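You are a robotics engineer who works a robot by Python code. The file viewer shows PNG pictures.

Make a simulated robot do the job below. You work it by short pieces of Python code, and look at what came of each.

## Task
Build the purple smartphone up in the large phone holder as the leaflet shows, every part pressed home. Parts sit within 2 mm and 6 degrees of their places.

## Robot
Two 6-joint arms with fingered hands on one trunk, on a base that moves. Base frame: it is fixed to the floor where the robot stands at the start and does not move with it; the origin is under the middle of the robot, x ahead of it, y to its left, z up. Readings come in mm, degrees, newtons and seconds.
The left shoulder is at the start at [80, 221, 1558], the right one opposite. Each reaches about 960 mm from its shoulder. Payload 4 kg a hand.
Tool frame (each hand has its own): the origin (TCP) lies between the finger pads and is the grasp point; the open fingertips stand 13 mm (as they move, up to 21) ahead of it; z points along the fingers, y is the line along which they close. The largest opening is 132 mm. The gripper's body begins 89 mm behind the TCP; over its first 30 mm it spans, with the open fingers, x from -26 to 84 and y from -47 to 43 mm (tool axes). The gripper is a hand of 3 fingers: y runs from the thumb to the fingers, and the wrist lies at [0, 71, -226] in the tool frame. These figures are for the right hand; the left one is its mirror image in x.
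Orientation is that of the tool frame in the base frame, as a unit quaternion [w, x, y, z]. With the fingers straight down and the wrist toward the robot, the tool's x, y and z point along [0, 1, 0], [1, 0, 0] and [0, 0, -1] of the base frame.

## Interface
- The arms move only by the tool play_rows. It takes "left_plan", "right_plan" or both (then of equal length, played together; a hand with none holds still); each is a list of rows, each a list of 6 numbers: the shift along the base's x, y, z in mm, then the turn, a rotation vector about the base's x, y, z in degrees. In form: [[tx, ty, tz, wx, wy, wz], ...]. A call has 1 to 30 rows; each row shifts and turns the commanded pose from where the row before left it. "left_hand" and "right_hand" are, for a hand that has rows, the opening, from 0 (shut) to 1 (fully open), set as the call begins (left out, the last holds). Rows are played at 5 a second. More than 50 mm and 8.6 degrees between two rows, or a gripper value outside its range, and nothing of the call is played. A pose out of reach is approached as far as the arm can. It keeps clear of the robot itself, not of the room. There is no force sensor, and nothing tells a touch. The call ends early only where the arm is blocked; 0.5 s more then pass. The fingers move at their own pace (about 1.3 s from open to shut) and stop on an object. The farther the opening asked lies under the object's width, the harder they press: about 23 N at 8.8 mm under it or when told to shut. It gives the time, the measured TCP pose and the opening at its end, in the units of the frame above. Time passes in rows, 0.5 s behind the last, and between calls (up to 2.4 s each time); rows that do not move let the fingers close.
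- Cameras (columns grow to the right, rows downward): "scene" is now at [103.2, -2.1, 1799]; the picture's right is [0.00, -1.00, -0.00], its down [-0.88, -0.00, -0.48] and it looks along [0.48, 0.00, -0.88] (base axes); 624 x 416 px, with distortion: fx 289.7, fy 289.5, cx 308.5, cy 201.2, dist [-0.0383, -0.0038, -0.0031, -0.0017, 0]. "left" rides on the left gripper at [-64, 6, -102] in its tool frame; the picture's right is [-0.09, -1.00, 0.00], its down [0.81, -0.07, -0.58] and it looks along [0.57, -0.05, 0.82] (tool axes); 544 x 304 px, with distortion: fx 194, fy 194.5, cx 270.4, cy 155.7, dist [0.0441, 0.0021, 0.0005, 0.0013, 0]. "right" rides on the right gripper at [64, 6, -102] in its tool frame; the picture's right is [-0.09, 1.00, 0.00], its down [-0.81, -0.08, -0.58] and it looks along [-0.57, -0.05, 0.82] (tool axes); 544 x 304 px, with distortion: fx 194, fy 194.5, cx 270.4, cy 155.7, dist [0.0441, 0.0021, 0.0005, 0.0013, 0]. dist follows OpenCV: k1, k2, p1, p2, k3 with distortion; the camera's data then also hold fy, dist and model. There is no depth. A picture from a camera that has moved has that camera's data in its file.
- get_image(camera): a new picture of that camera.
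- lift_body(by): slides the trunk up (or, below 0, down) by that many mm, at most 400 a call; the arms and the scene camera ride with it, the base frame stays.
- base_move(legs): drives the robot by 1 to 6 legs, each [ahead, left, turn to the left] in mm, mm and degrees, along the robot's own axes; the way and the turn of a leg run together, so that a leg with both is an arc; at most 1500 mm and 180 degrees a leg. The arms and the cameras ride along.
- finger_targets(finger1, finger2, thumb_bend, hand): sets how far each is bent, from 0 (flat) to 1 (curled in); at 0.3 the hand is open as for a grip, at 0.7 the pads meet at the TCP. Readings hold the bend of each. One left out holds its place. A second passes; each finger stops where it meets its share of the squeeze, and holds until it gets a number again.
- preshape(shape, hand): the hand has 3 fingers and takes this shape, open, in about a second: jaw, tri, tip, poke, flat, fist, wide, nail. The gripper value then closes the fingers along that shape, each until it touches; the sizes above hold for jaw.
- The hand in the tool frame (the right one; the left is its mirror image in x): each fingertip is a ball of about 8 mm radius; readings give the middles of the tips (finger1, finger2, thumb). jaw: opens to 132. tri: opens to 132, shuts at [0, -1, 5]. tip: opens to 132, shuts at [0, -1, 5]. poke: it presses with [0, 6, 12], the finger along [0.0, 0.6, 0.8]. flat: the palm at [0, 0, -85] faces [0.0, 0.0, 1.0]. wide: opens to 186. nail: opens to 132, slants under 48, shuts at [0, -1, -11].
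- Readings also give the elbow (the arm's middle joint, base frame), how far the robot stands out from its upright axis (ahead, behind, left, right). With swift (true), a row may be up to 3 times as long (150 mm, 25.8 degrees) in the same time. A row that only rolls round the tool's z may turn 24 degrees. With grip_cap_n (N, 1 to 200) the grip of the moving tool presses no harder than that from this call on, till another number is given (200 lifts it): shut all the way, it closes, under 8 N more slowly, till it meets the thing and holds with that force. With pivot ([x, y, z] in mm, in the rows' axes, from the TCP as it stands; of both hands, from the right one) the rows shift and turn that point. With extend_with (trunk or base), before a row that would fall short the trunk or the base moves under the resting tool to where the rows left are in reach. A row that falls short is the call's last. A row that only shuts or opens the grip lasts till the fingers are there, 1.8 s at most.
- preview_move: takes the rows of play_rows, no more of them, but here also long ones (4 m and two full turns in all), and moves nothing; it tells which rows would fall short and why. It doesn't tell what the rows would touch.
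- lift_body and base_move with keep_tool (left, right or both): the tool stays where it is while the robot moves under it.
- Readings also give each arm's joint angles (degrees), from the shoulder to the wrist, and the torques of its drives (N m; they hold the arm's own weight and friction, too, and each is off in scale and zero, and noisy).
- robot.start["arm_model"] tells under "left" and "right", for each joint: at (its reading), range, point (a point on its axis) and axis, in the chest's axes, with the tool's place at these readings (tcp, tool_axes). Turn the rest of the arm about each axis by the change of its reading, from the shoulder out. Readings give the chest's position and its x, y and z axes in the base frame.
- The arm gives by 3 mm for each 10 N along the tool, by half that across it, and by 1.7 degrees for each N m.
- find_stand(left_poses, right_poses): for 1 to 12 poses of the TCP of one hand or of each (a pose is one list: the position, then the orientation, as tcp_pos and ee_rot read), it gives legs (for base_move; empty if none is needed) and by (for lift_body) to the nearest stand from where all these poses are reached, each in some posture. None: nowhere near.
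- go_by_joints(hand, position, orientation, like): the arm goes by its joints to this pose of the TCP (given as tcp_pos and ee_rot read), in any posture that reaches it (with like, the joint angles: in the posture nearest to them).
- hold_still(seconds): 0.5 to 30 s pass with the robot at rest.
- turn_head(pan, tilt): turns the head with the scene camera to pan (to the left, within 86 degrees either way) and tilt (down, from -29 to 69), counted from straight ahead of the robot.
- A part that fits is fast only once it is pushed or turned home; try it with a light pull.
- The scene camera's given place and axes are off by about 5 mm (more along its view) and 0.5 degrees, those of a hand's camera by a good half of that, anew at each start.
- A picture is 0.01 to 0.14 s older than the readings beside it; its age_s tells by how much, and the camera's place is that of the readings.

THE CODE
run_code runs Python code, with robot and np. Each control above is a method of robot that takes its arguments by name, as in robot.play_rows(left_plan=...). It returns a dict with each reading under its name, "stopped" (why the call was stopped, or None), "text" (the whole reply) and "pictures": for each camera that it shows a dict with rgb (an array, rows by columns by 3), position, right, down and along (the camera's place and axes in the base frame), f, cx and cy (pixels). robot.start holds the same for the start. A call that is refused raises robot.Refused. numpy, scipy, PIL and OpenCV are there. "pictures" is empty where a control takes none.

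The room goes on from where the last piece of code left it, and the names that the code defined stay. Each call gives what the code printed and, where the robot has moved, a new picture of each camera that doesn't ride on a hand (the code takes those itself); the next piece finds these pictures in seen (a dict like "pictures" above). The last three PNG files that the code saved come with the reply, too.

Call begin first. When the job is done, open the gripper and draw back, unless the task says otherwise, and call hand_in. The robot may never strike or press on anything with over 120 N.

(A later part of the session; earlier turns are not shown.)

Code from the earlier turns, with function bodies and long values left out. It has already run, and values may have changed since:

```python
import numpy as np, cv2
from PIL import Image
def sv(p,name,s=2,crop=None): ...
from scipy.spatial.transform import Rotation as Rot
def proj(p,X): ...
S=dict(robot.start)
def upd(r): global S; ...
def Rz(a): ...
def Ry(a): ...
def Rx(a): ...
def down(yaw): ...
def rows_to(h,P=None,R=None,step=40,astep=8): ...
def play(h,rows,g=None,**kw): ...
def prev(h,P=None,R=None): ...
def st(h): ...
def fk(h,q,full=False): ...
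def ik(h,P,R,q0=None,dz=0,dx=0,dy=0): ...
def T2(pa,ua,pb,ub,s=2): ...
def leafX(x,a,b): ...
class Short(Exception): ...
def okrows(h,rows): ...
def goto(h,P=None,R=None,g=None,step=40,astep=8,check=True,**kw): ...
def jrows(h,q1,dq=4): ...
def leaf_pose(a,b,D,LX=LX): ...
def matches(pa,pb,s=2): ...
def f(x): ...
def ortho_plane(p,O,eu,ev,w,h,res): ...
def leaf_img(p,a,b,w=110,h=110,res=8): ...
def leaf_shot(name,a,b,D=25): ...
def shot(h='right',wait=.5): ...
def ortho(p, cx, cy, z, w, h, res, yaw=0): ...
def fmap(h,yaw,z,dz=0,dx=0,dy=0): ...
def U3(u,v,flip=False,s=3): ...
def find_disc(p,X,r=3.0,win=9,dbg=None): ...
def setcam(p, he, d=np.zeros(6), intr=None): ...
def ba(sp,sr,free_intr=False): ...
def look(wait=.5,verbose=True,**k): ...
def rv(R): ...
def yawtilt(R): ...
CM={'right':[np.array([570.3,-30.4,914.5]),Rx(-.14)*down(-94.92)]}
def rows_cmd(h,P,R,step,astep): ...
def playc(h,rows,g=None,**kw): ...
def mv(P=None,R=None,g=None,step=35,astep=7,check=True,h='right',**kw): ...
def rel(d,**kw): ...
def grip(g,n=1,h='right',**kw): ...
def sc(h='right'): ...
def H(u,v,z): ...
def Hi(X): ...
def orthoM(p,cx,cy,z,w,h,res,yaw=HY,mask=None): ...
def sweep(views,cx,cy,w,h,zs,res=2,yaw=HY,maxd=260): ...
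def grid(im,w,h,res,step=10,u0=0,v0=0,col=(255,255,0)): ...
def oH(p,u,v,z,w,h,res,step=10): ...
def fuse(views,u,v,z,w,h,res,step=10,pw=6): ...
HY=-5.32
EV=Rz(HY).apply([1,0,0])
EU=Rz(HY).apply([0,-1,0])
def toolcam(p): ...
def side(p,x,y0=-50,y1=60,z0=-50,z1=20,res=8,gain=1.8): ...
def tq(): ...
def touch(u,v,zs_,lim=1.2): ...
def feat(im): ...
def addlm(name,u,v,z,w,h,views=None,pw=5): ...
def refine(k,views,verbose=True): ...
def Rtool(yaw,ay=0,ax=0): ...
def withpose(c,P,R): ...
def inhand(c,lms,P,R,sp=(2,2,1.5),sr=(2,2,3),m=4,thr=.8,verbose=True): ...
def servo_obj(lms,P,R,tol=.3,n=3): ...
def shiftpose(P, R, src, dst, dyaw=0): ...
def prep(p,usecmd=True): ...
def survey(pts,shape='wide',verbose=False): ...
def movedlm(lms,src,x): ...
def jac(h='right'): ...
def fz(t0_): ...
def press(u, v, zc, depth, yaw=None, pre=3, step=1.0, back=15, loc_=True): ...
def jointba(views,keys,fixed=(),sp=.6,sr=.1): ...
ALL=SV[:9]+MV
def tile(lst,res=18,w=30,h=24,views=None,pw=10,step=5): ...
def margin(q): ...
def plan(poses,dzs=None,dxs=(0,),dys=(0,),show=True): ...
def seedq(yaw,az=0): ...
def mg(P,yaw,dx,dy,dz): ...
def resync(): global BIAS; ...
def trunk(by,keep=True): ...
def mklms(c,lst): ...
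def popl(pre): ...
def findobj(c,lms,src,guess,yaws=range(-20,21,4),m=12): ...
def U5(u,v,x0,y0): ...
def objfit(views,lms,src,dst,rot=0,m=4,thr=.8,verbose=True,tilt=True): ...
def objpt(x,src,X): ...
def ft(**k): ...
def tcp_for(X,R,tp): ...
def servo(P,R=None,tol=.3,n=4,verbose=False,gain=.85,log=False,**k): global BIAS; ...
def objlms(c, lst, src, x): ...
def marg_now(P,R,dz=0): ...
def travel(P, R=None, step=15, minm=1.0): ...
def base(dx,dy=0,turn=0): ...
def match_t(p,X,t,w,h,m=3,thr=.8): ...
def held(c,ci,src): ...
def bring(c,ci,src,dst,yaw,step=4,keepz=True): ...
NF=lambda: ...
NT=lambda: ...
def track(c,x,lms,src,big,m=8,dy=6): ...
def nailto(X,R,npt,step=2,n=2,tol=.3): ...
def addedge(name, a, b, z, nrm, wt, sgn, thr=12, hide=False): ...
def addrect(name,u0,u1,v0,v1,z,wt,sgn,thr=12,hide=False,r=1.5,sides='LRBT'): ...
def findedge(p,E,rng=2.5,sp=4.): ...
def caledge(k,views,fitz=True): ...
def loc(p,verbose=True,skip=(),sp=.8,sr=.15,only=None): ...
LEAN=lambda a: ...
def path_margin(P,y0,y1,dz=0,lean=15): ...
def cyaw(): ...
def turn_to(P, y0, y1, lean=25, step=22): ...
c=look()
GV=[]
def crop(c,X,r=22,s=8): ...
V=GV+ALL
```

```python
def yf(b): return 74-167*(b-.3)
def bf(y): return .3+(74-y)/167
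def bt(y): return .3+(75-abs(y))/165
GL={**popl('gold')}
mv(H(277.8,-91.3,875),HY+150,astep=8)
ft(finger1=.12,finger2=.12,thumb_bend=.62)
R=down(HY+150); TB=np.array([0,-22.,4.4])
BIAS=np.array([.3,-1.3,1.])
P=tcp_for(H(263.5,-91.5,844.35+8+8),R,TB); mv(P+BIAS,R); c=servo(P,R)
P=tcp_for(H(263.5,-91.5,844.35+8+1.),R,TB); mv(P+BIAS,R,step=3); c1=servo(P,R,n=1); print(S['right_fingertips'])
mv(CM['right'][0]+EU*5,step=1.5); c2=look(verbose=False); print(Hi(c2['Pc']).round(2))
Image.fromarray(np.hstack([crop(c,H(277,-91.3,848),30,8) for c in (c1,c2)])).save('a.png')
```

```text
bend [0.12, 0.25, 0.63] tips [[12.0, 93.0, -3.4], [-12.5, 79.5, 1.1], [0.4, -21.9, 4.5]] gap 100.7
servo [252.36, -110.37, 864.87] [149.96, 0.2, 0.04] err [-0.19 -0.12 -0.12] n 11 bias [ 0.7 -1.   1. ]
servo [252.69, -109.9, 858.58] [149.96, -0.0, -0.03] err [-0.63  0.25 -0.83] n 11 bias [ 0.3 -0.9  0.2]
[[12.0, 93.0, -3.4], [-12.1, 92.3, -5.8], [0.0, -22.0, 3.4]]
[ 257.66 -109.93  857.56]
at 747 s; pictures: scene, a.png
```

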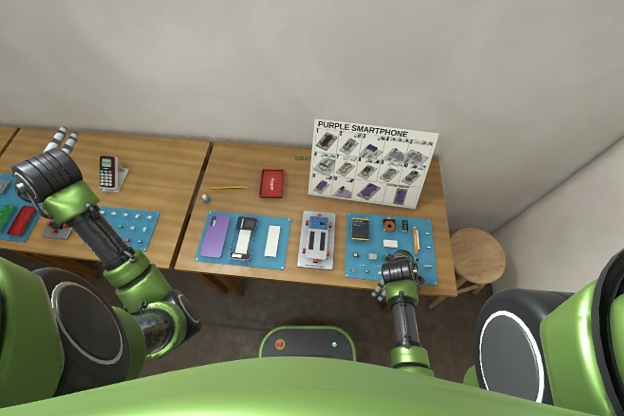

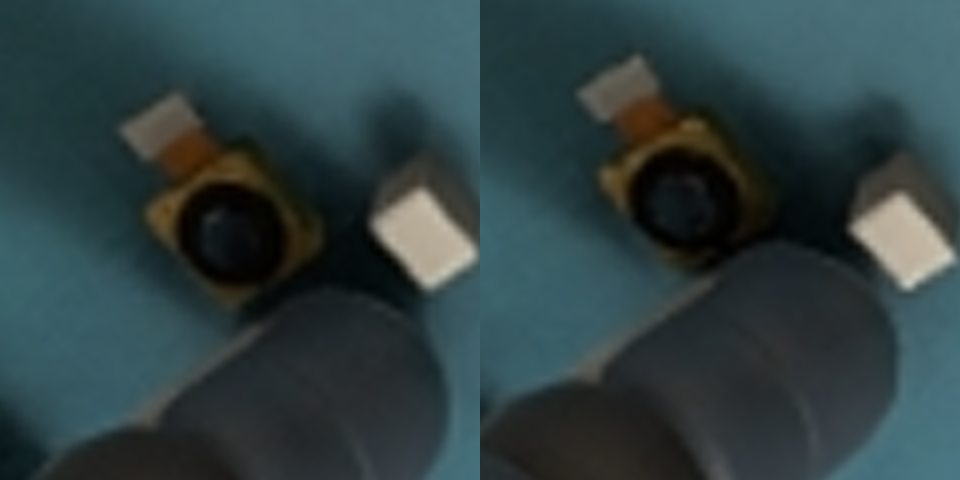

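```python
def rect_fit(views,u,v,yaw,parts,res=8,span=26):
    pass
GC=H(277.8,-91.4,848.2)
GLm=mklms(GV[1],[('b',277.8,-91.4,848.2,12,12),('c',286.7,-91.8,845.6,7,9)])
x=objfit([c1],GLm,GC,GC,0,thr=.6,tilt=False)
P_,y_=findobj(c2,GLm,GC,H(281,-91.4,848.2),range(-20,21,4),5); x=objfit([c2],GLm,GC,P_,y_,thr=.6,tilt=False)
mv(CM['right'][0]-EU*1.5-EV*1.5,step=1.5)
mv(CM['right'][0]+EU*5,step=1.5); c3=look(verbose=False); print(Hi(c3['Pc']).round(2))
P_,y_=findobj(c3,GLm,GC,H(285,-91.4,848.2),range(-32,21,4),5); x=objfit([c3],GLm,GC,P_,y_,thr=.6,tilt=False)
Image.fromarray(np.hstack([oH(c,282,-91.3,848.2,36,26,14,5) for c in (c1,c2,c3)])).save('a.png')
```

```text
objfit n 2 centre [277.87 -91.33 848.19] rot(u,v,z) [ 0.   -0.    0.74] rms 0.0
findobj 0.74 -4 [281.2 -91.7 848.2]
objfit n 2 centre [281.17 -91.36 847.66] rot(u,v,z) [ 0.    0.   -2.79] rms 0.01
[ 260.62 -111.72  858.37]
findobj 0.75 -4 [284.9 -92.1 848.2]
objfit n 2 centre [284.85 -91.98 847.79] rot(u,v,z) [ 0.   0.  -3.7] rms 0.01
at 750 s; pictures: scene, a.png
```

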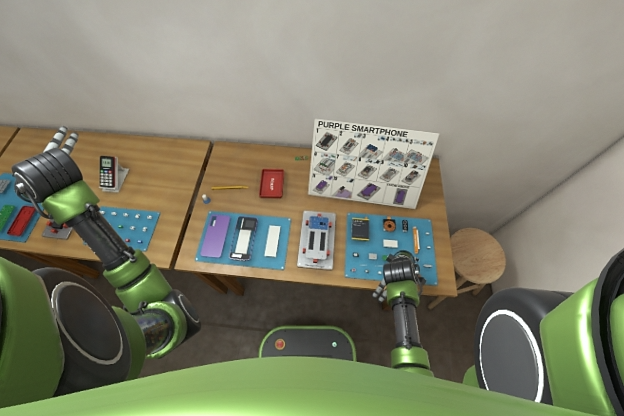

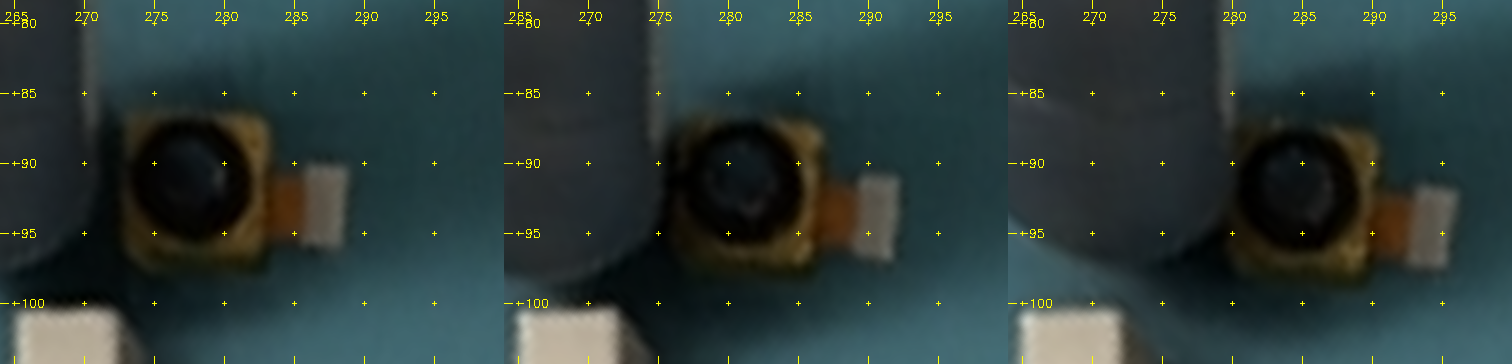

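```python
mv(CM['right'][0]+EU*5-EV*.3,step=1.5); mv(CM['right'][0]-EU*2,step=2); rel([0,0,14],step=7)
ft(finger1=.63,finger2=.12,thumb_bend=.63)
mv(H(286,-90,870),HY+145)
c4=look(verbose=False); P_,y_=findobj(c4,GLm,GC,H(290,-92,848.2),range(-32,21,4),5); xg=objfit([c4],GLm,GC,P_,y_,thr=.6,tilt=False)
Image.fromarray(oH(c4,290,-92,848.2,36,26,20,2)).save('a.png'); sv(c4,'b.png',2); print(S['right_fingertips'],(c4['cmd']-c4['Pc']).round(2))
```

```text
bend [0.53, 0.13, 0.63] tips [[12.2, 32.6, 12.1], [-12.1, 92.3, -5.8], [0.5, -20.4, 5.0]] gap 40.5
findobj 0.89 -8 [289.2 -92.6 848.2]
objfit n 2 centre [289.12 -92.73 848.32] rot(u,v,z) [ 0.   -0.   -6.29] rms 0.0
[[11.6, 21.1, 5.7], [-12.1, 92.3, -5.8], [0.5, -20.4, 5.0]] [-0.1  -1.7   1.07]
at 756 s; pictures: scene, a.png, b.png
```

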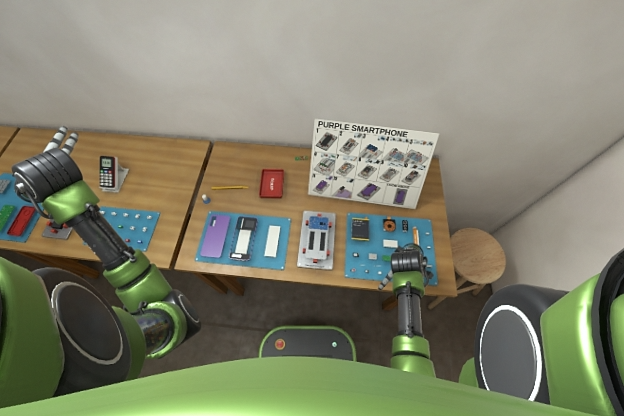

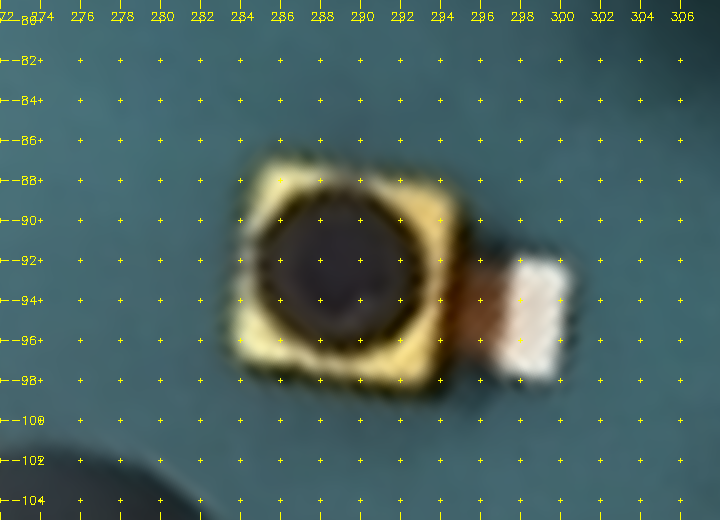

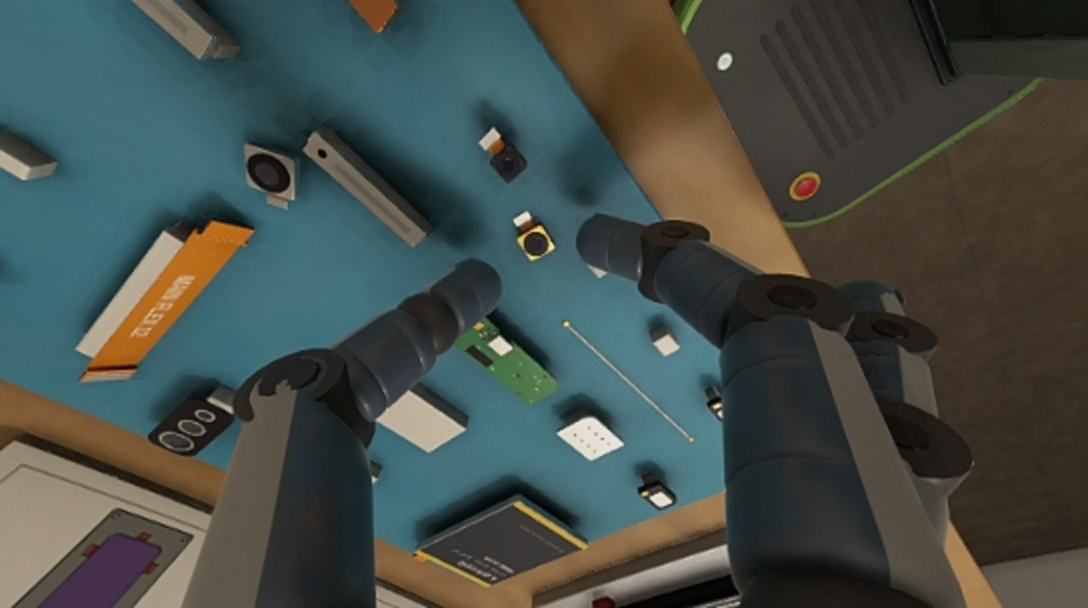

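```python
def bF(y): return .7-(y-8)/165
def bT(y): return .7-(abs(y)-9)/162
def pinch_geo(w,dzf,finger=1):
    # w: part width, dzf: how far the finger ball's centre is above the part's top edge (0: on the side face)
    hf=np.sqrt(64-max(dzf,0)**2); ht=np.sqrt(81-max(dzf+1,0)**2); D=w+hf+ht; dy=np.sqrt(D*D-144); s=1 if finger==1 else -1
    yF=dy/2-.5; yT=-dy/2-.5; cen=np.array([0,yT])+(ht+w/2)/D*np.array([12*s,dy])
    return dict(skew=s*np.degrees(np.arcsin(12/D)),yF=yF,yT=yT,cen=cen,f=finger)
def fset(G,d,other=None):
    k={'finger%d'%G['f']:float(bF(G['yF']+d)),'thumb_bend':float(bT(-G['yT']+d))}
    if other is not None: k['finger%d'%(3-G['f'])]=other
    return ft(**k)
def pinch_pose(G,u,v,head,ztcp):
    R=down(HY+head-G['skew']); return tcp_for(H(u,v,ztcp),R,np.r_[G['cen'],0]),R
G=pinch_geo(10,4.6); print(G)
playc('right',[[0.]*6],grip_cap_n=5); fset(G,3)
P,R=pinch_pose(G,289.12,-92.73,180-8.3,857.7)
BIAS=np.array([0,-1.5,1.])
mv(P+[0,0,7]+BIAS,R); c=servo(P+[0,0,7],R)
mv(P+[0,0,1.5]+BIAS,R,step=3); c5=servo(P+[0,0,1.5],R,n=2,tol=.25)
mv(P+BIAS,R,step=1); c6=look(verbose=False); print(Hi(c6['Pc']).round(2),Hi(P).round(2),S['right_fingertips'])
Image.fromarray(np.hstack([crop(c,H(289,-92.7,848),30,8) for c in (c5,c6)])).save('a.png')
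```

```text
{'skew': np.float64(30.575480498557713), 'yF': np.float64(9.65536220647285), 'yT': np.float64(-10.65536220647285), 'cen': array([ 6.1272544 , -0.28461424]), 'f': 1}
bend [0.66, 0.12, 0.67] tips [[12.3, 13.8, 5.1], [-12.0, 92.8, -4.9], [-0.7, -14.2, 4.3]] gap 16.1
servo [284.35, -89.07, 864.91] [141.23, 0.08, 0.18] err [-0.02  0.18 -0.21] n 9 bias [ 0.7 -1.4  0.9]
servo [283.88, -88.89, 858.68] [141.21, -0.0, -0.09] err [-0.24 -0.27  0.52] n 9 bias [ 0.5 -1.3  1.1]
[284.47 -88.66 859.17] [284.17 -89.11 857.7 ] [[12.0, 14.0, 5.9], [-11.7, 93.5, -5.6], [0.2, -13.5, 4.9]]
at 765 s; pictures: scene, a.png
```

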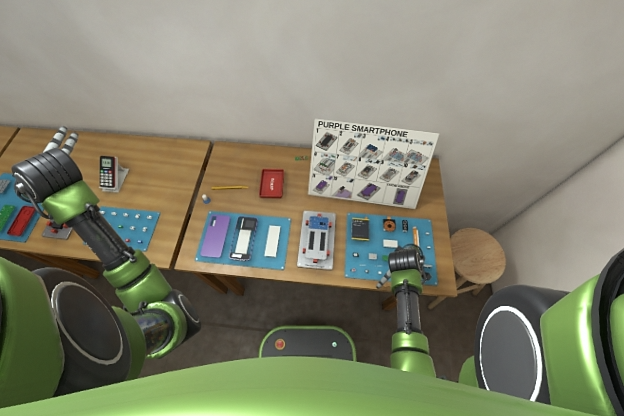

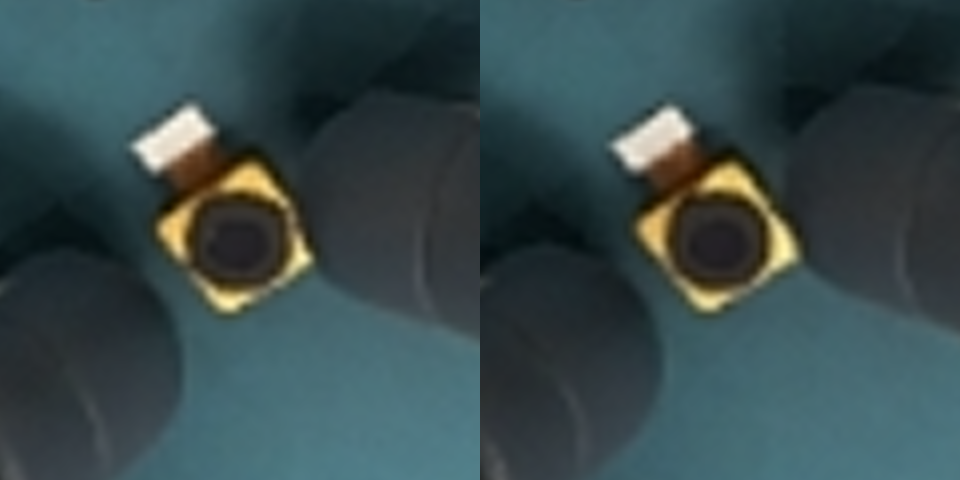

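```python
t0_=tq()
for i in range(3):
    c=look(verbose=False); e=P-c['Pc']; print(Hi(c['Pc']).round(2),e.round(2),'cmd',Hi(CM['right'][0]).round(2),'F',round(fz(t0_),1),S['chest position'][2])
    if np.abs(e).max()<.3: break
    playc('right',[[float(x) for x in np.r_[e*.7,0,0,0]]])
c6=look(verbose=False); print(Hi(c6['Pc']).round(2),S['right_fingertips'])
```

```text
[284.01 -89.04 858.36] [-0.08 -0.16 -0.66] cmd [285.44 -88.51 858.78] F -1.7 1583.5
[284.21 -88.29 858.62] [-0.81  0.11 -0.92] cmd [285.55 -88.55 858.31] F -1.4 1583.5
[283.77 -89.48 858.01] [ 0.34 -0.43 -0.31] cmd [285.53 -89.12 857.67] F 0.3 1582.5
[284.52 -88.44 858.8 ] [[12.5, 14.5, 5.5], [-11.7, 93.5, -5.6], [-0.5, -12.4, 4.5]]
at 768 s; pictures: scene
```

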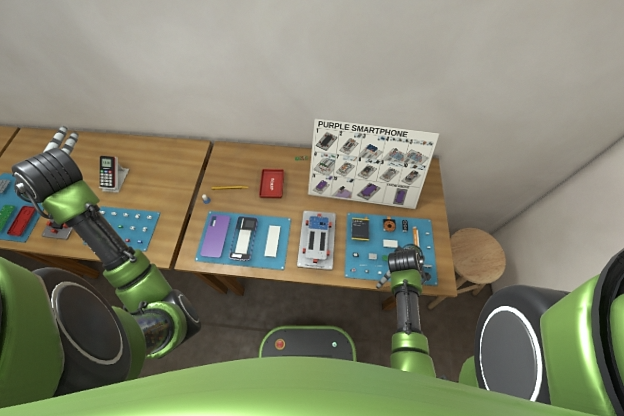

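```python
mv(H(285.5,-88.8,858.9),check=False)
ca=look(verbose=False); fset(G,0); cb=look(verbose=False); fset(G,-1.5); cc=look(verbose=False)
rel([0,0,3],step=1); cd=look(verbose=False)
for c in (ca,cb,cc,cd): print(Hi(c['Pc']).round(2)); objfit([c],GLm,GC,xg[:3],xg[5],thr=.6)
Image.fromarray(np.hstack([crop(c,H(289,-92.7,848),24,8) for c in (ca,cb,cc,cd)])).save('a.png')
```

```text
bend [0.69, 0.12, 0.69] tips [[12.5, 10.1, 4.8], [-11.7, 93.5, -5.6], [-0.3, -9.9, 3.9]] gap 8.6
bend [0.69, 0.12, 0.68] tips [[12.5, 10.1, 4.8], [-11.7, 93.5, -5.6], [0.2, -11.6, 3.4]] gap 9.3
[284.04 -88.77 858.49]
objfit n 2 centre [289.18 -92.83 848.47] rot(u,v,z) [ 0.01 -0.   -5.99] rms 0.0
[284.05 -88.63 858.96]
objfit n 1 centre [289.11 -92.87 848.31] rot(u,v,z) [-0.    0.   -6.38] rms 0.0
[284.58 -88.91 858.75]
objfit n 2 centre [288.85 -93.24 847.8 ] rot(u,v,z) [ 0.03 -0.05 -4.98] rms 0.01
[283.76 -89.15 860.58]
objfit n 2 centre [289.02 -93.46 848.54] rot(u,v,z) [ 0.02 -0.03 -5.27] rms 0.01
at 774 s; pictures: scene, a.png
```

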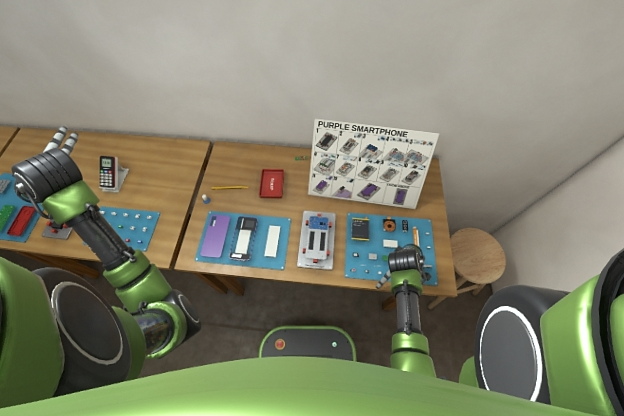

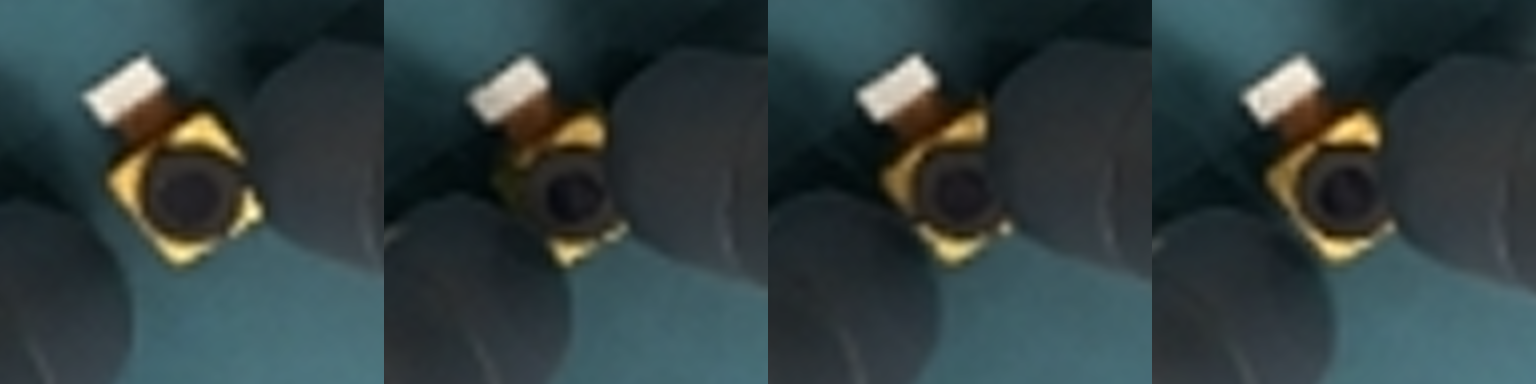

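```python
print(S['right_fingertips'],S['right_bend'],S['right_finger_gap'])
rel([0,0,3],step=1); ce=look(verbose=False)
print(Hi(ce['Pc']).round(2)); objfit([ce],GLm,GC,xg[:3],xg[5],thr=.6); print(S['right_fingertips'],S['right_bend'],S['right_finger_gap'])
Image.fromarray(np.hstack([crop(c,H(289,-92.7,848),30,8) for c in (cd,ce)])).save('a.png'); print(S['text'][:1500])
```

```text
[[12.5, 10.1, 4.8], [-11.7, 93.5, -5.6], [0.0, -11.1, 4.5]] [0.69, 0.12, 0.69] 8.8
[284.4  -89.47 863.72]
objfit n 2 centre [288.83 -93.22 847.86] rot(u,v,z) [ 0.02 -0.02 -5.56] rms 0.01
[[12.5, 10.1, 4.8], [-11.7, 93.5, -5.6], [0.0, -11.1, 4.5]] [0.69, 0.12, 0.69] 8.8
time: 775.6
left_tcp_pos: [628.7, 593.8, 1310.2]
left_ee_rot: [-0.019, 0.73, 0.423, 0.537]
left_finger_gap: 132.1
left_shape: jaw
left_bend: [0.3, 0.3, 0.3]
left_fingertips: [[-12.2, 74.8, 4.7], [11.5, 74.3, 4.2], [-0.1, -75.0, 4.5]]
left_joint angles: [37.8, 8.0, 0.0, 128.0, -30.5, -90.0, -59.9]
left_joint torques: [0.41, 7.57, -0.05, 7.74, -0.26, 0.88, 0.36]
left_elbow: [288.7, 275.3, 1216.3]
right_tcp_pos: [503.6, -311.9, 864.1]
right_ee_rot: [-0.002, -0.39, 0.921, 0.0]
right_finger_gap: 8.8
right_shape: fingers
right_bend: [0.69, 0.12, 0.69]
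right_fingertips: [[12.5, 10.1, 4.8], [-11.7, 93.5, -5.6], [0.0, -11.1, 4.5]]
right_joint angles: [10.1, -18.6, 0.0, 93.6, -30.9, -44.6, -129.5]
right_joint torques: [-1.6, 5.08, 0.24, 6.8, -0.42, 0.02, -0.13]
right_elbow: [139.3, -206.6, 1214.6]
trunk travel left (down, up): [-836.0, 4.0]
robot x, y, heading: [138.4, 0.8, -0.1]
stands out: [553.0, 290.0, 659.0, 377.0]
chest position: [142.0, 0.9, 1582.5]
chest axes: [[1.0, 0.0009, -0.0013], [-0.0009, 1.0, -0.0005], [0.0013, 0.0005, 1.0]]
head pan, tilt: [0.1, 61.2]
at 776 s; pictures: scene, a.png
```

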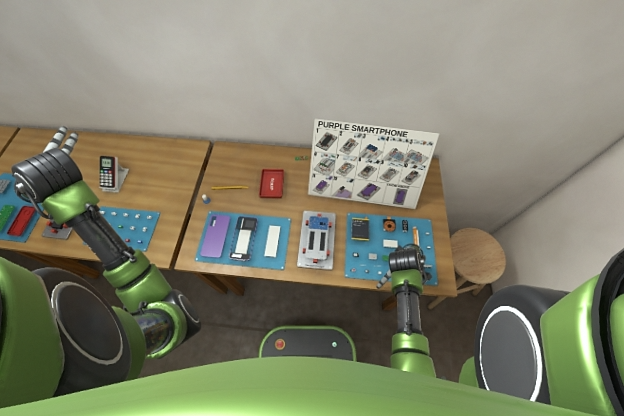

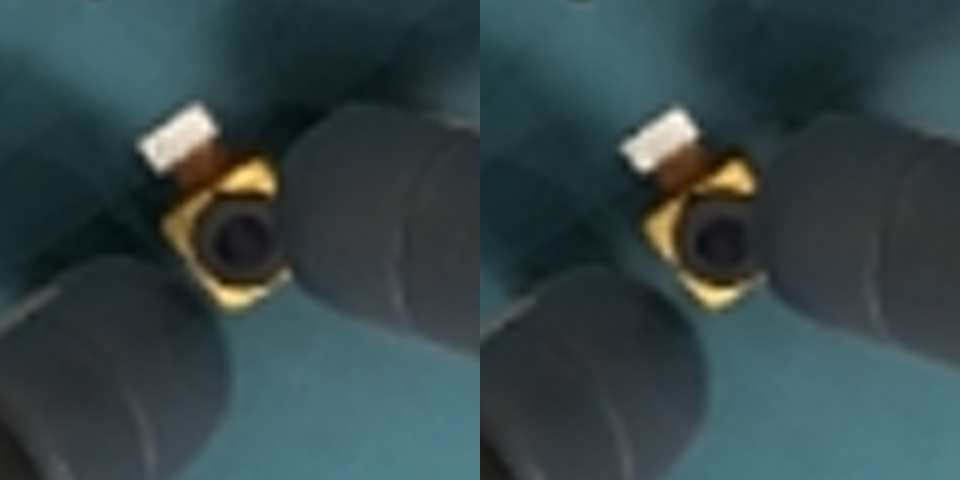

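```python
fset(G,3); c=look(verbose=False); xg=objfit([c,ce],GLm,GC,xg[:3],xg[5],thr=.6,tilt=False)
P,R=pinch_pose(G,*Hi(xg[:3])[:2],180-2+xg[5],858.9)
mv(P+[0,0,2]+BIAS,R,step=2); c=servo(P+[0,0,2],R,n=2)
rel([0,0,-2],step=1,check=False); playc('right',[[0.]*6],grip_cap_n=8)
ca=look(verbose=False); fset(G,-3); cb=look(verbose=False); print(S['right_fingertips'])
rel([0,0,4],step=1); cd=look(verbose=False); print(S['right_fingertips'])
for c in (ca,cb,cd): print(Hi(c['Pc']).round(2)); objfit([c],GLm,GC,xg[:3],xg[5],thr=.5)
Image.fromarray(np.hstack([crop(c,H(289,-92.7,848),24,8) for c in (ca,cb,cd)])).save('a.png')
```

```text
bend [0.67, 0.12, 0.67] tips [[12.3, 13.2, 4.7], [-11.7, 93.5, -5.6], [-0.7, -14.3, 3.9]] gap 14.3
objfit n 4 centre [288.8  -93.05 847.6 ] rot(u,v,z) [ 0.   -0.   -5.93] rms 0.06
servo [283.71, -89.86, 861.34] [141.72, -0.23, -0.04] err [ 0.39 -0.15 -0.44] n 9 bias [ 0.2 -1.3  0.9]
bend [0.7, 0.12, 0.69] tips [[11.6, 8.7, 4.8], [-11.7, 93.5, -5.6], [0.3, -8.2, 3.9]] gap 6.2
[[11.6, 8.0, 5.5], [-11.7, 93.5, -5.6], [0.3, -8.2, 3.9]]
[[11.6, 8.0, 5.5], [-11.7, 93.5, -5.6], [0.3, -8.2, 3.9]]
[283.67 -90.11 858.97]
objfit n 2 centre [288.91 -93.15 848.07] rot(u,v,z) [-0.    0.02 -6.  ] rms 0.01
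[283.72 -90.17 858.97]
objfit n 1 centre [288.74 -93.43 847.56] rot(u,v,z) [-0.01  0.01 -6.16] rms 0.0
[283.39 -89.61 863.29]
objfit n 2 centre [288.65 -93.35 847.31] rot(u,v,z) [-0.   -0.   -5.97] rms 0.01
at 785 s; pictures: scene, a.png
```

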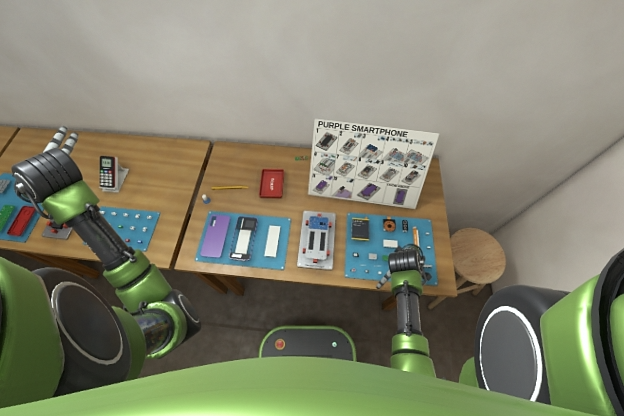

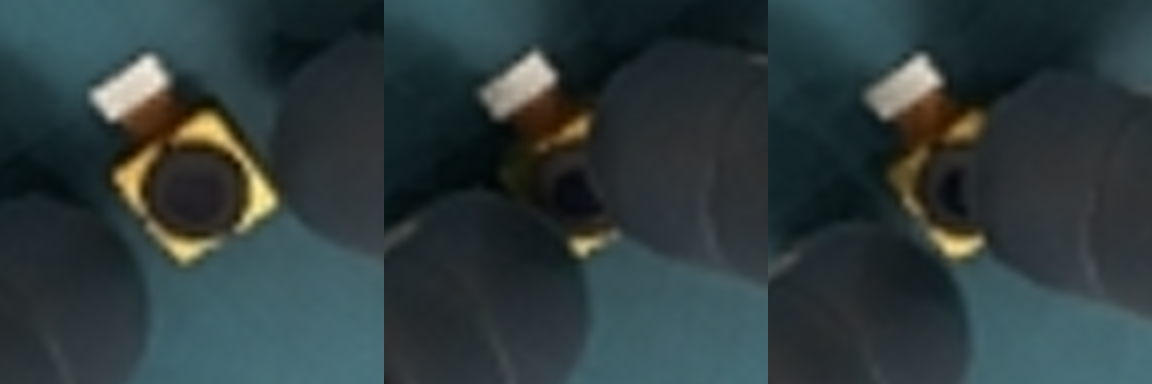

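```python
fset(G,4); rel([0,0,40],step=15)
ims=[]
for b in (0.0,0.2,0.4,0.55):
    ft(finger1=b,finger2=b,thumb_bend=b); upd(robot.hold_still(seconds=.8)); c=look(verbose=False,wait=0); T=np.array(S['right_fingertips']); print(T)
    ims.append(np.vstack([crop(c,c['Pc']+c['Rcor'].apply(T[i]),36,5) for i in (0,2)]))
Image.fromarray((255*(np.hstack(ims)/255.)**.6).astype(np.uint8)).save('a.png')
```

```text
bend [0.66, 0.12, 0.65] tips [[11.8, 14.4, 5.0], [-11.7, 93.5, -5.6], [-0.2, -15.9, 3.7]] gap 17.1
bend [0.51, 0.05, 0.38] tips [[12.3, 37.3, 9.3], [-12.2, 98.5, -10.1], [-0.5, -49.4, 7.2]] gap 73.1
[[ 12.6  53.2   8.5]
 [-12.2  98.5 -10.1]
 [ -0.1 -73.5   2.4]]
bend [0.3, 0.19, 0.21] tips [[11.6, 73.9, 3.8], [-11.7, 85.2, -0.1], [0.0, -85.1, -0.7]] gap 146.0
[[ 12.   83.2   1. ]
 [-12.9  84.9   1.4]
 [  0.  -85.1  -0.7]]
bend [0.29, 0.3, 0.33] tips [[12.2, 74.7, 3.9], [-12.5, 73.6, 4.1], [0.7, -73.6, 2.6]] gap 134.7
[[ 12.1  69.6   5.5]
 [-12.6  69.    5.4]
 [ -0.3 -65.2   5. ]]
bend [0.47, 0.47, 0.55] tips [[11.8, 44.3, 9.3], [-11.6, 45.0, 8.7], [0.2, -35.4, 5.5]] gap 64.4
[[ 12.5  38.9   8.7]
 [-12.3  39.1   7.9]
 [ -0.2 -34.4   3.8]]
at 796 s; pictures: scene, a.png
```

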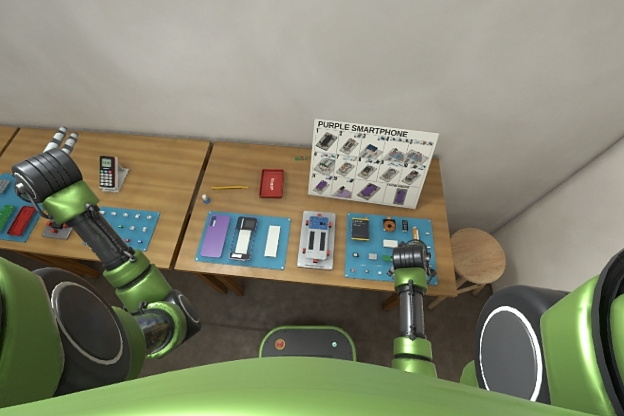

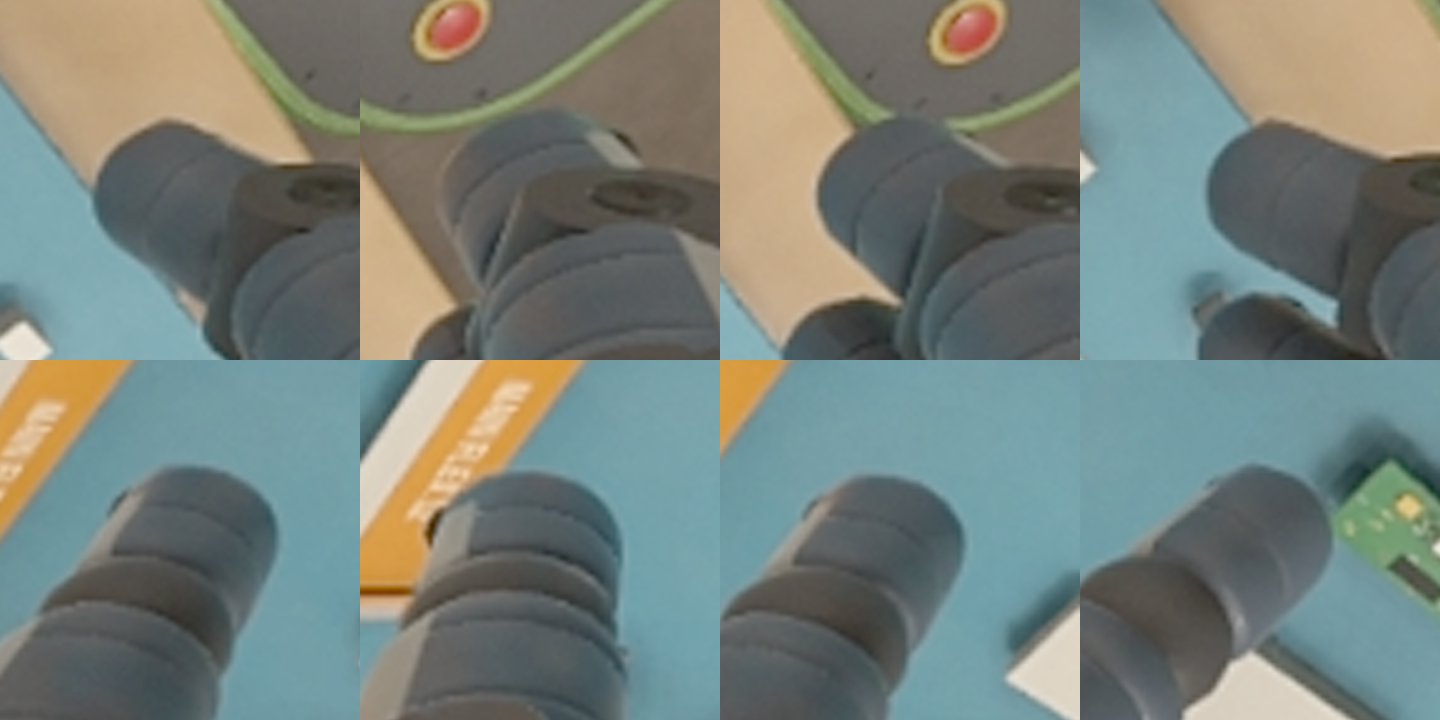

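```python
def settle_f(tol=.8,n=5):
    for i in range(n):
        a=np.array(S['right_fingertips']); upd(robot.hold_still(seconds=.5))
        if np.abs(np.array(S['right_fingertips'])-a)[:,1].max()<tol: break
def imshift(c0,c1,X,r=5,m=7,s=4):
    uv=proj(c0,X)[0]
    def cr(c,r):
        M=np.array([[s,0,s*(r-uv[0])],[0,s,s*(r-uv[1])]],float); return feat(cv2.warpAffine(c['rgb'],M,(2*r*s,2*r*s),flags=cv2.INTER_CUBIC))
    q=cv2.matchTemplate(cr(c1,r+m),cr(c0,r),cv2.TM_CCOEFF_NORMED); _,mx,_,(i,j)=cv2.minMaxLoc(q)
    return np.array([i/s-m,j/s-m]),round(mx,2),(proj(c1,X)[0]-uv).round(1)
def gold_update(c):
    global xg
    x=objfit([c],GLm,GC,xg[:3],xg[5],thr=.6,tilt=False)
    if x is not None: xg=x; xg[2]=848.2
def gconn(): return xg[:3]+Rz(xg[5]).apply(GLm['c']['X']-GC)
playc('right',[[0.]*6],grip_cap_n=200); fset(G,3,.12); settle_f()
def trial_jaw(z,cap,d=-2,lift=4):
    playc('right',[[0.]*6],grip_cap_n=30); fset(G,3)
    P,R=pinch_pose(G,*Hi(xg[:3])[:2],180-2+xg[5],z+3); mv(P+BIAS,R); c=servo(P,R,n=1); gold_update(c)
    P,R=pinch_pose(G,*Hi(xg[:3])[:2],180-2+xg[5],z); mv(P+BIAS,R,step=1.5,check=False); playc('right',[[0.]*6],grip_cap_n=cap)
    ca=look(verbose=False); fset(G,d); settle_f(); cb=look(verbose=False,wait=0); t1=S['right_fingertips']
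    rel([0,0,lift],step=1); cd=look(verbose=False)
    print('z',[round(c['Pc'][2],2) for c in (ca,cb,cd)],t1,S['right_fingertips'],'shift',imshift(cb,cd,gconn()))
    return [ca,cb,cd]
T1=trial_jaw(858.4,1.5)
Image.fromarray(np.hstack([crop(c,H(289,-92.7,848),24,8) for c in T1])).save('a.png')
```

```text
bend [0.67, 0.26, 0.67] tips [[11.8, 12.6, 4.6], [-11.7, 80.1, 1.6], [0.8, -13.8, 4.0]] gap 14.3
bend [0.67, 0.12, 0.67] tips [[11.8, 12.6, 4.6], [-12.3, 93.4, -3.2], [0.8, -13.8, 4.0]] gap 14.3
servo [283.69, -89.28, 861.64] [141.73, -0.25, 0.1] err [-0.19 -0.12 -0.24] n 9 bias [ 0.7 -1.2  1.1]
objfit n 2 centre [288.7  -93.25 847.45] rot(u,v,z) [ 0.   -0.   -5.75] rms 0.0
bend [0.69, 0.15, 0.68] tips [[11.7, 9.3, 5.2], [-11.7, 89.9, -3.8], [-0.6, -11.7, 4.0]] gap 9.3
z [np.float64(858.92), np.float64(858.65), np.float64(862.18)] [[12.0, 8.2, 4.7], [-11.5, 90.9, -4.0], [-0.1, -9.4, 3.9]] [[12.0, 8.2, 4.7], [-12.1, 86.2, 0.2], [-0.1, -9.4, 3.9]] shift (array([ 0.25, -2.75]), 0.99, array([ 1.3, -3.1]))
at 810 s; pictures: scene, a.png
```

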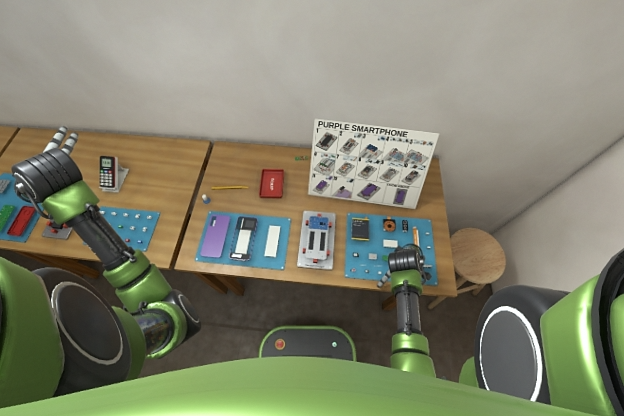

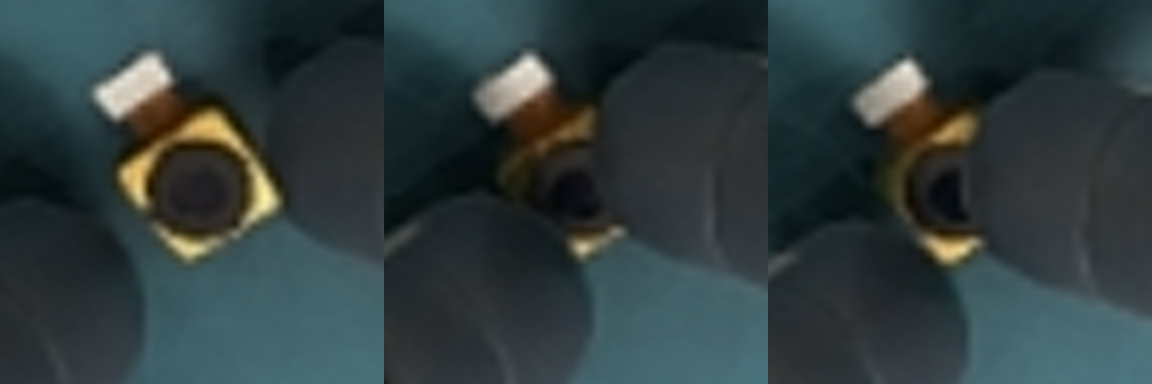

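```python
def trial_push(z,d,lift=5,tilt=0):
    playc('right',[[0.]*6],grip_cap_n=200)
    P,R=pinch_pose(G,*Hi(xg[:3])[:2],180-2+xg[5],863); mv(P+BIAS,R); fset(G,4,.12); c=look(verbose=False); gold_update(c); fset(G,d)
    P,R=pinch_pose(G,*Hi(xg[:3])[:2],180-2+xg[5],861.5); R=R*Rot.from_rotvec([np.radians(tilt),0,0]); mv(P+BIAS,R); c=servo(P,R,n=2); out=[c]; print(S['right_fingertips'])
    t0_=tq()
    for zz in np.linspace(861.5,z,5)[1:]:
        mv(np.r_[CM['right'][0][:2],zz+BIAS[2]],step=1,check=False); c=look(verbose=False,wait=0); print(round(zz,1),Hi(c['Pc']).round(2),S['right_fingertips'][0],S['right_fingertips'][2],round(fz(t0_),1))
    cb=look(verbose=False)
    mv(np.r_[CM['right'][0][:2],858+lift+BIAS[2]],step=1); cd=look(verbose=False)
    print('z',[round(c['Pc'][2],2) for c in (cb,cd)],S['right_fingertips'],'shift',imshift(cb,cd,gconn()))
    return out+[cb,cd]
T2=trial_push(856,-.7)
Image.fromarray(np.hstack([crop(c,H(289,-92.7,848),24,8) for c in T2])).save('a.png')
```

```text
bend [0.66, 0.12, 0.66] tips [[11.5, 13.6, 5.3], [-11.9, 92.9, -3.9], [-0.1, -15.9, 4.2]] gap 17.2
objfit n 2 centre [289.22 -92.73 848.08] rot(u,v,z) [ 0.   -0.   -3.48] rms 0.0
bend [0.69, 0.12, 0.69] tips [[11.8, 9.6, 6.0], [-11.9, 92.9, -3.9], [0.3, -10.7, 4.3]] gap 8.6
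servo [283.45, -89.37, 861.76] [143.96, 0.16, 0.23] err [-0.04 -0.65 -0.26] n 9 bias [ 0.1 -1.4  1.3]
[[11.8, 9.6, 6.0], [-11.9, 92.9, -3.9], [0.3, -10.7, 4.3]]
860.1 [283.93 -89.37 860.7 ] [11.8, 9.6, 6.0] [0.3, -10.7, 4.3] 0.4
858.8 [283.77 -89.51 859.47] [11.8, 9.6, 6.0] [0.3, -10.7, 4.3] -0.1
857.4 [284.07 -89.5  858.47] [11.8, 9.6, 6.0] [0.3, -10.7, 4.3] 2.1
856.0 [284.23 -89.12 858.55] [11.8, 9.6, 6.0] [-0.3, -9.4, 4.3] 5.6
z [np.float64(858.2), np.float64(863.27)] [[12.0, 8.7, 5.0], [-11.9, 92.9, -3.9], [-0.4, -10.6, 4.1]] shift (array([ 1. , -2.5]), 0.98, array([ 1. , -2.5]))
at 822 s; pictures: scene, a.png
```

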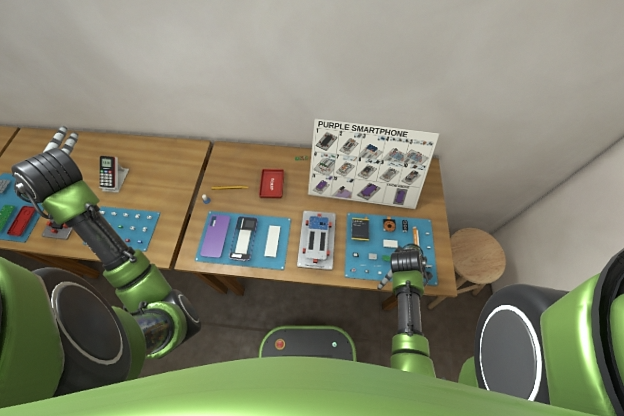

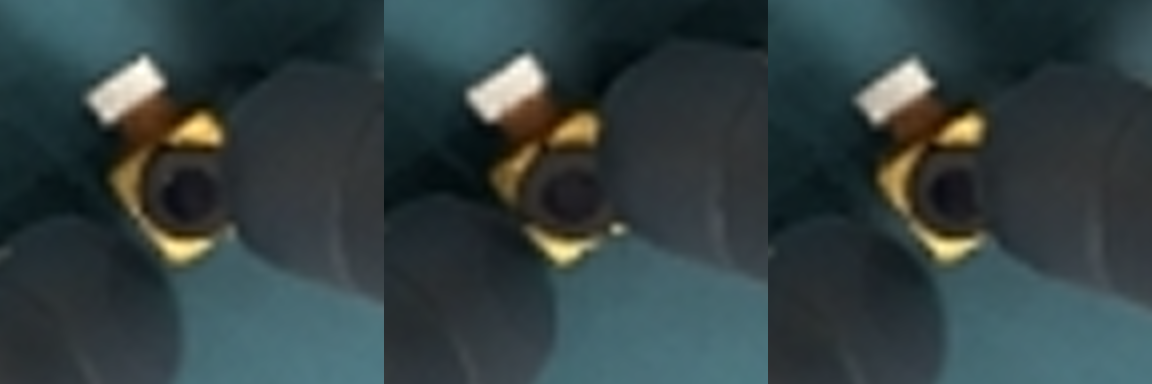

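```python
def touch_tip(i,u,v,R,zs=844.35,over=2.5,rr=9.5):
    # lower tip i (0,1 fingers; 2 thumb) onto a flat top at zs; gives the tip centre's height over it at contact
    tp=np.array(TIPM[i]); P=tcp_for(H(u,v,zs+rr+3),R,tp); mv(P+BIAS,R,astep=5); c=look(verbose=False); b=CM['right'][0]-c['Pc']
    t0_=tq(); o=[]
    for h in (9.5,8,7,6):
        mv(tcp_for(H(u,v,zs+h),R,tp)+b,step=1.5,check=False); c=look(verbose=False,wait=0,sp=2); o.append((h,round(float((c['Pc']+c['Rcor'].apply(tp))[2]-zs),2),round(fz(t0_),1),c['nfid']))
    print(i,o,S['right_fingertips'][i]); mv(tcp_for(H(u,v,zs+16),R,tp)+b,step=5,check=False)
rel([0,0,12],step=6)
TIPM=[[12,9.65,5.1],[-12,9.65,5.1],[0,-10.65,4.1]]
ft(finger1=.1,finger2=.1,thumb_bend=.69); settle_f()
for ax in (0,-8,-20): touch_tip(2,303,-84,Rtool(HY+141,0,0)*Rot.from_rotvec([np.radians(-ax),0,0]))
```

```text
bend [0.34, 0.09, 0.69] tips [[11.9, 67.6, 6.2], [-12.2, 94.4, -6.0], [-0.4, -10.6, 4.1]] gap 63.8
2 [(9.5, 10.05, 2.4, 11), (8, 9.95, 6.4, 12), (7, 10.19, 7.6, 12), (6, 9.5, 5.6, 10)] [-0.2, -11.0, 2.6]
2 [(9.5, 10.08, 3.2, 12), (8, 9.52, 3.6, 12), (7, 8.96, 1.2, 13), (6, 12.09, 14.4, 13)] [-0.4, -8.5, 5.6]
2 [(9.5, 11.68, 1.8, 0), (8, 9.11, 2.7, 0), (7, 8.43, 0.8, 0), (6, 7.5, 1.9, 0)] [-0.3, -10.4, 4.0]
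at 844 s; pictures: scene
```

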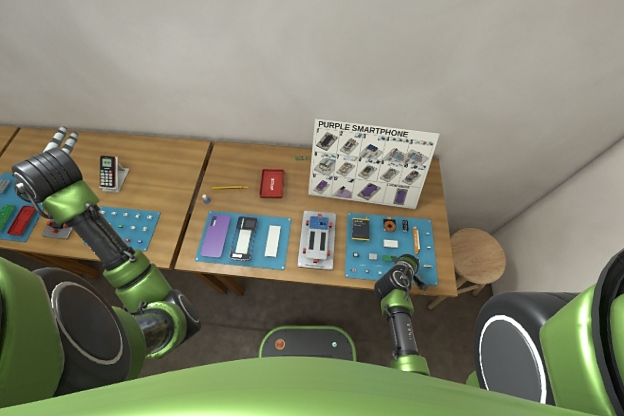

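```python
sc(); c=look(verbose=False); sv(c,'a.png',2)
rel([0,0,20],step=10,check=False); mv(H(290,-85,900),HY+141,check=False); sc(); c=look(); sv(c,'b.png',2)
```

```text
t 844.1 cmd [ 498.4 -323.5  859. ] [135.7 -14.  -14.3] read-cmd [3.2 5.2 7.4] gap 87.7 tips [[12.1, 90.6, -2.9], [-11.6, 98.8, -8.3], [-0.3, -10.4, 4.0]] bend [0.12, 0.06, 0.69]
t 846.8 cmd [ 508.3 -316.9  900. ] [135.7   0.    0. ] read-cmd [ 0.8  0.6 -0.5] gap 91.4 tips [[12.0, 95.3, -5.5], [-11.4, 87.6, -0.9], [-0.3, -10.4, 4.0]] bend [0.1, 0.15, 0.69]
loc {'rTR': 0.32, 'bat5': 0.32, 'spk': 0.1, 'ear': 0.11, 'ris1': 0.03, 'ris2': 0.05, 'ris3': 0.26, 'ris4': 0.1, 'brL': 0.1, 'big': 0.1, 'coaxL': 0.06, 'coaxR': 0.04} {'matRR': (7, 0.02)} d [ 0.41  0.34  0.01 -0.18  0.07  0.12] sig [0.1  0.13 0.11 0.06 0.08 0.04]
at 847 s; pictures: scene, a.png, b.png
```

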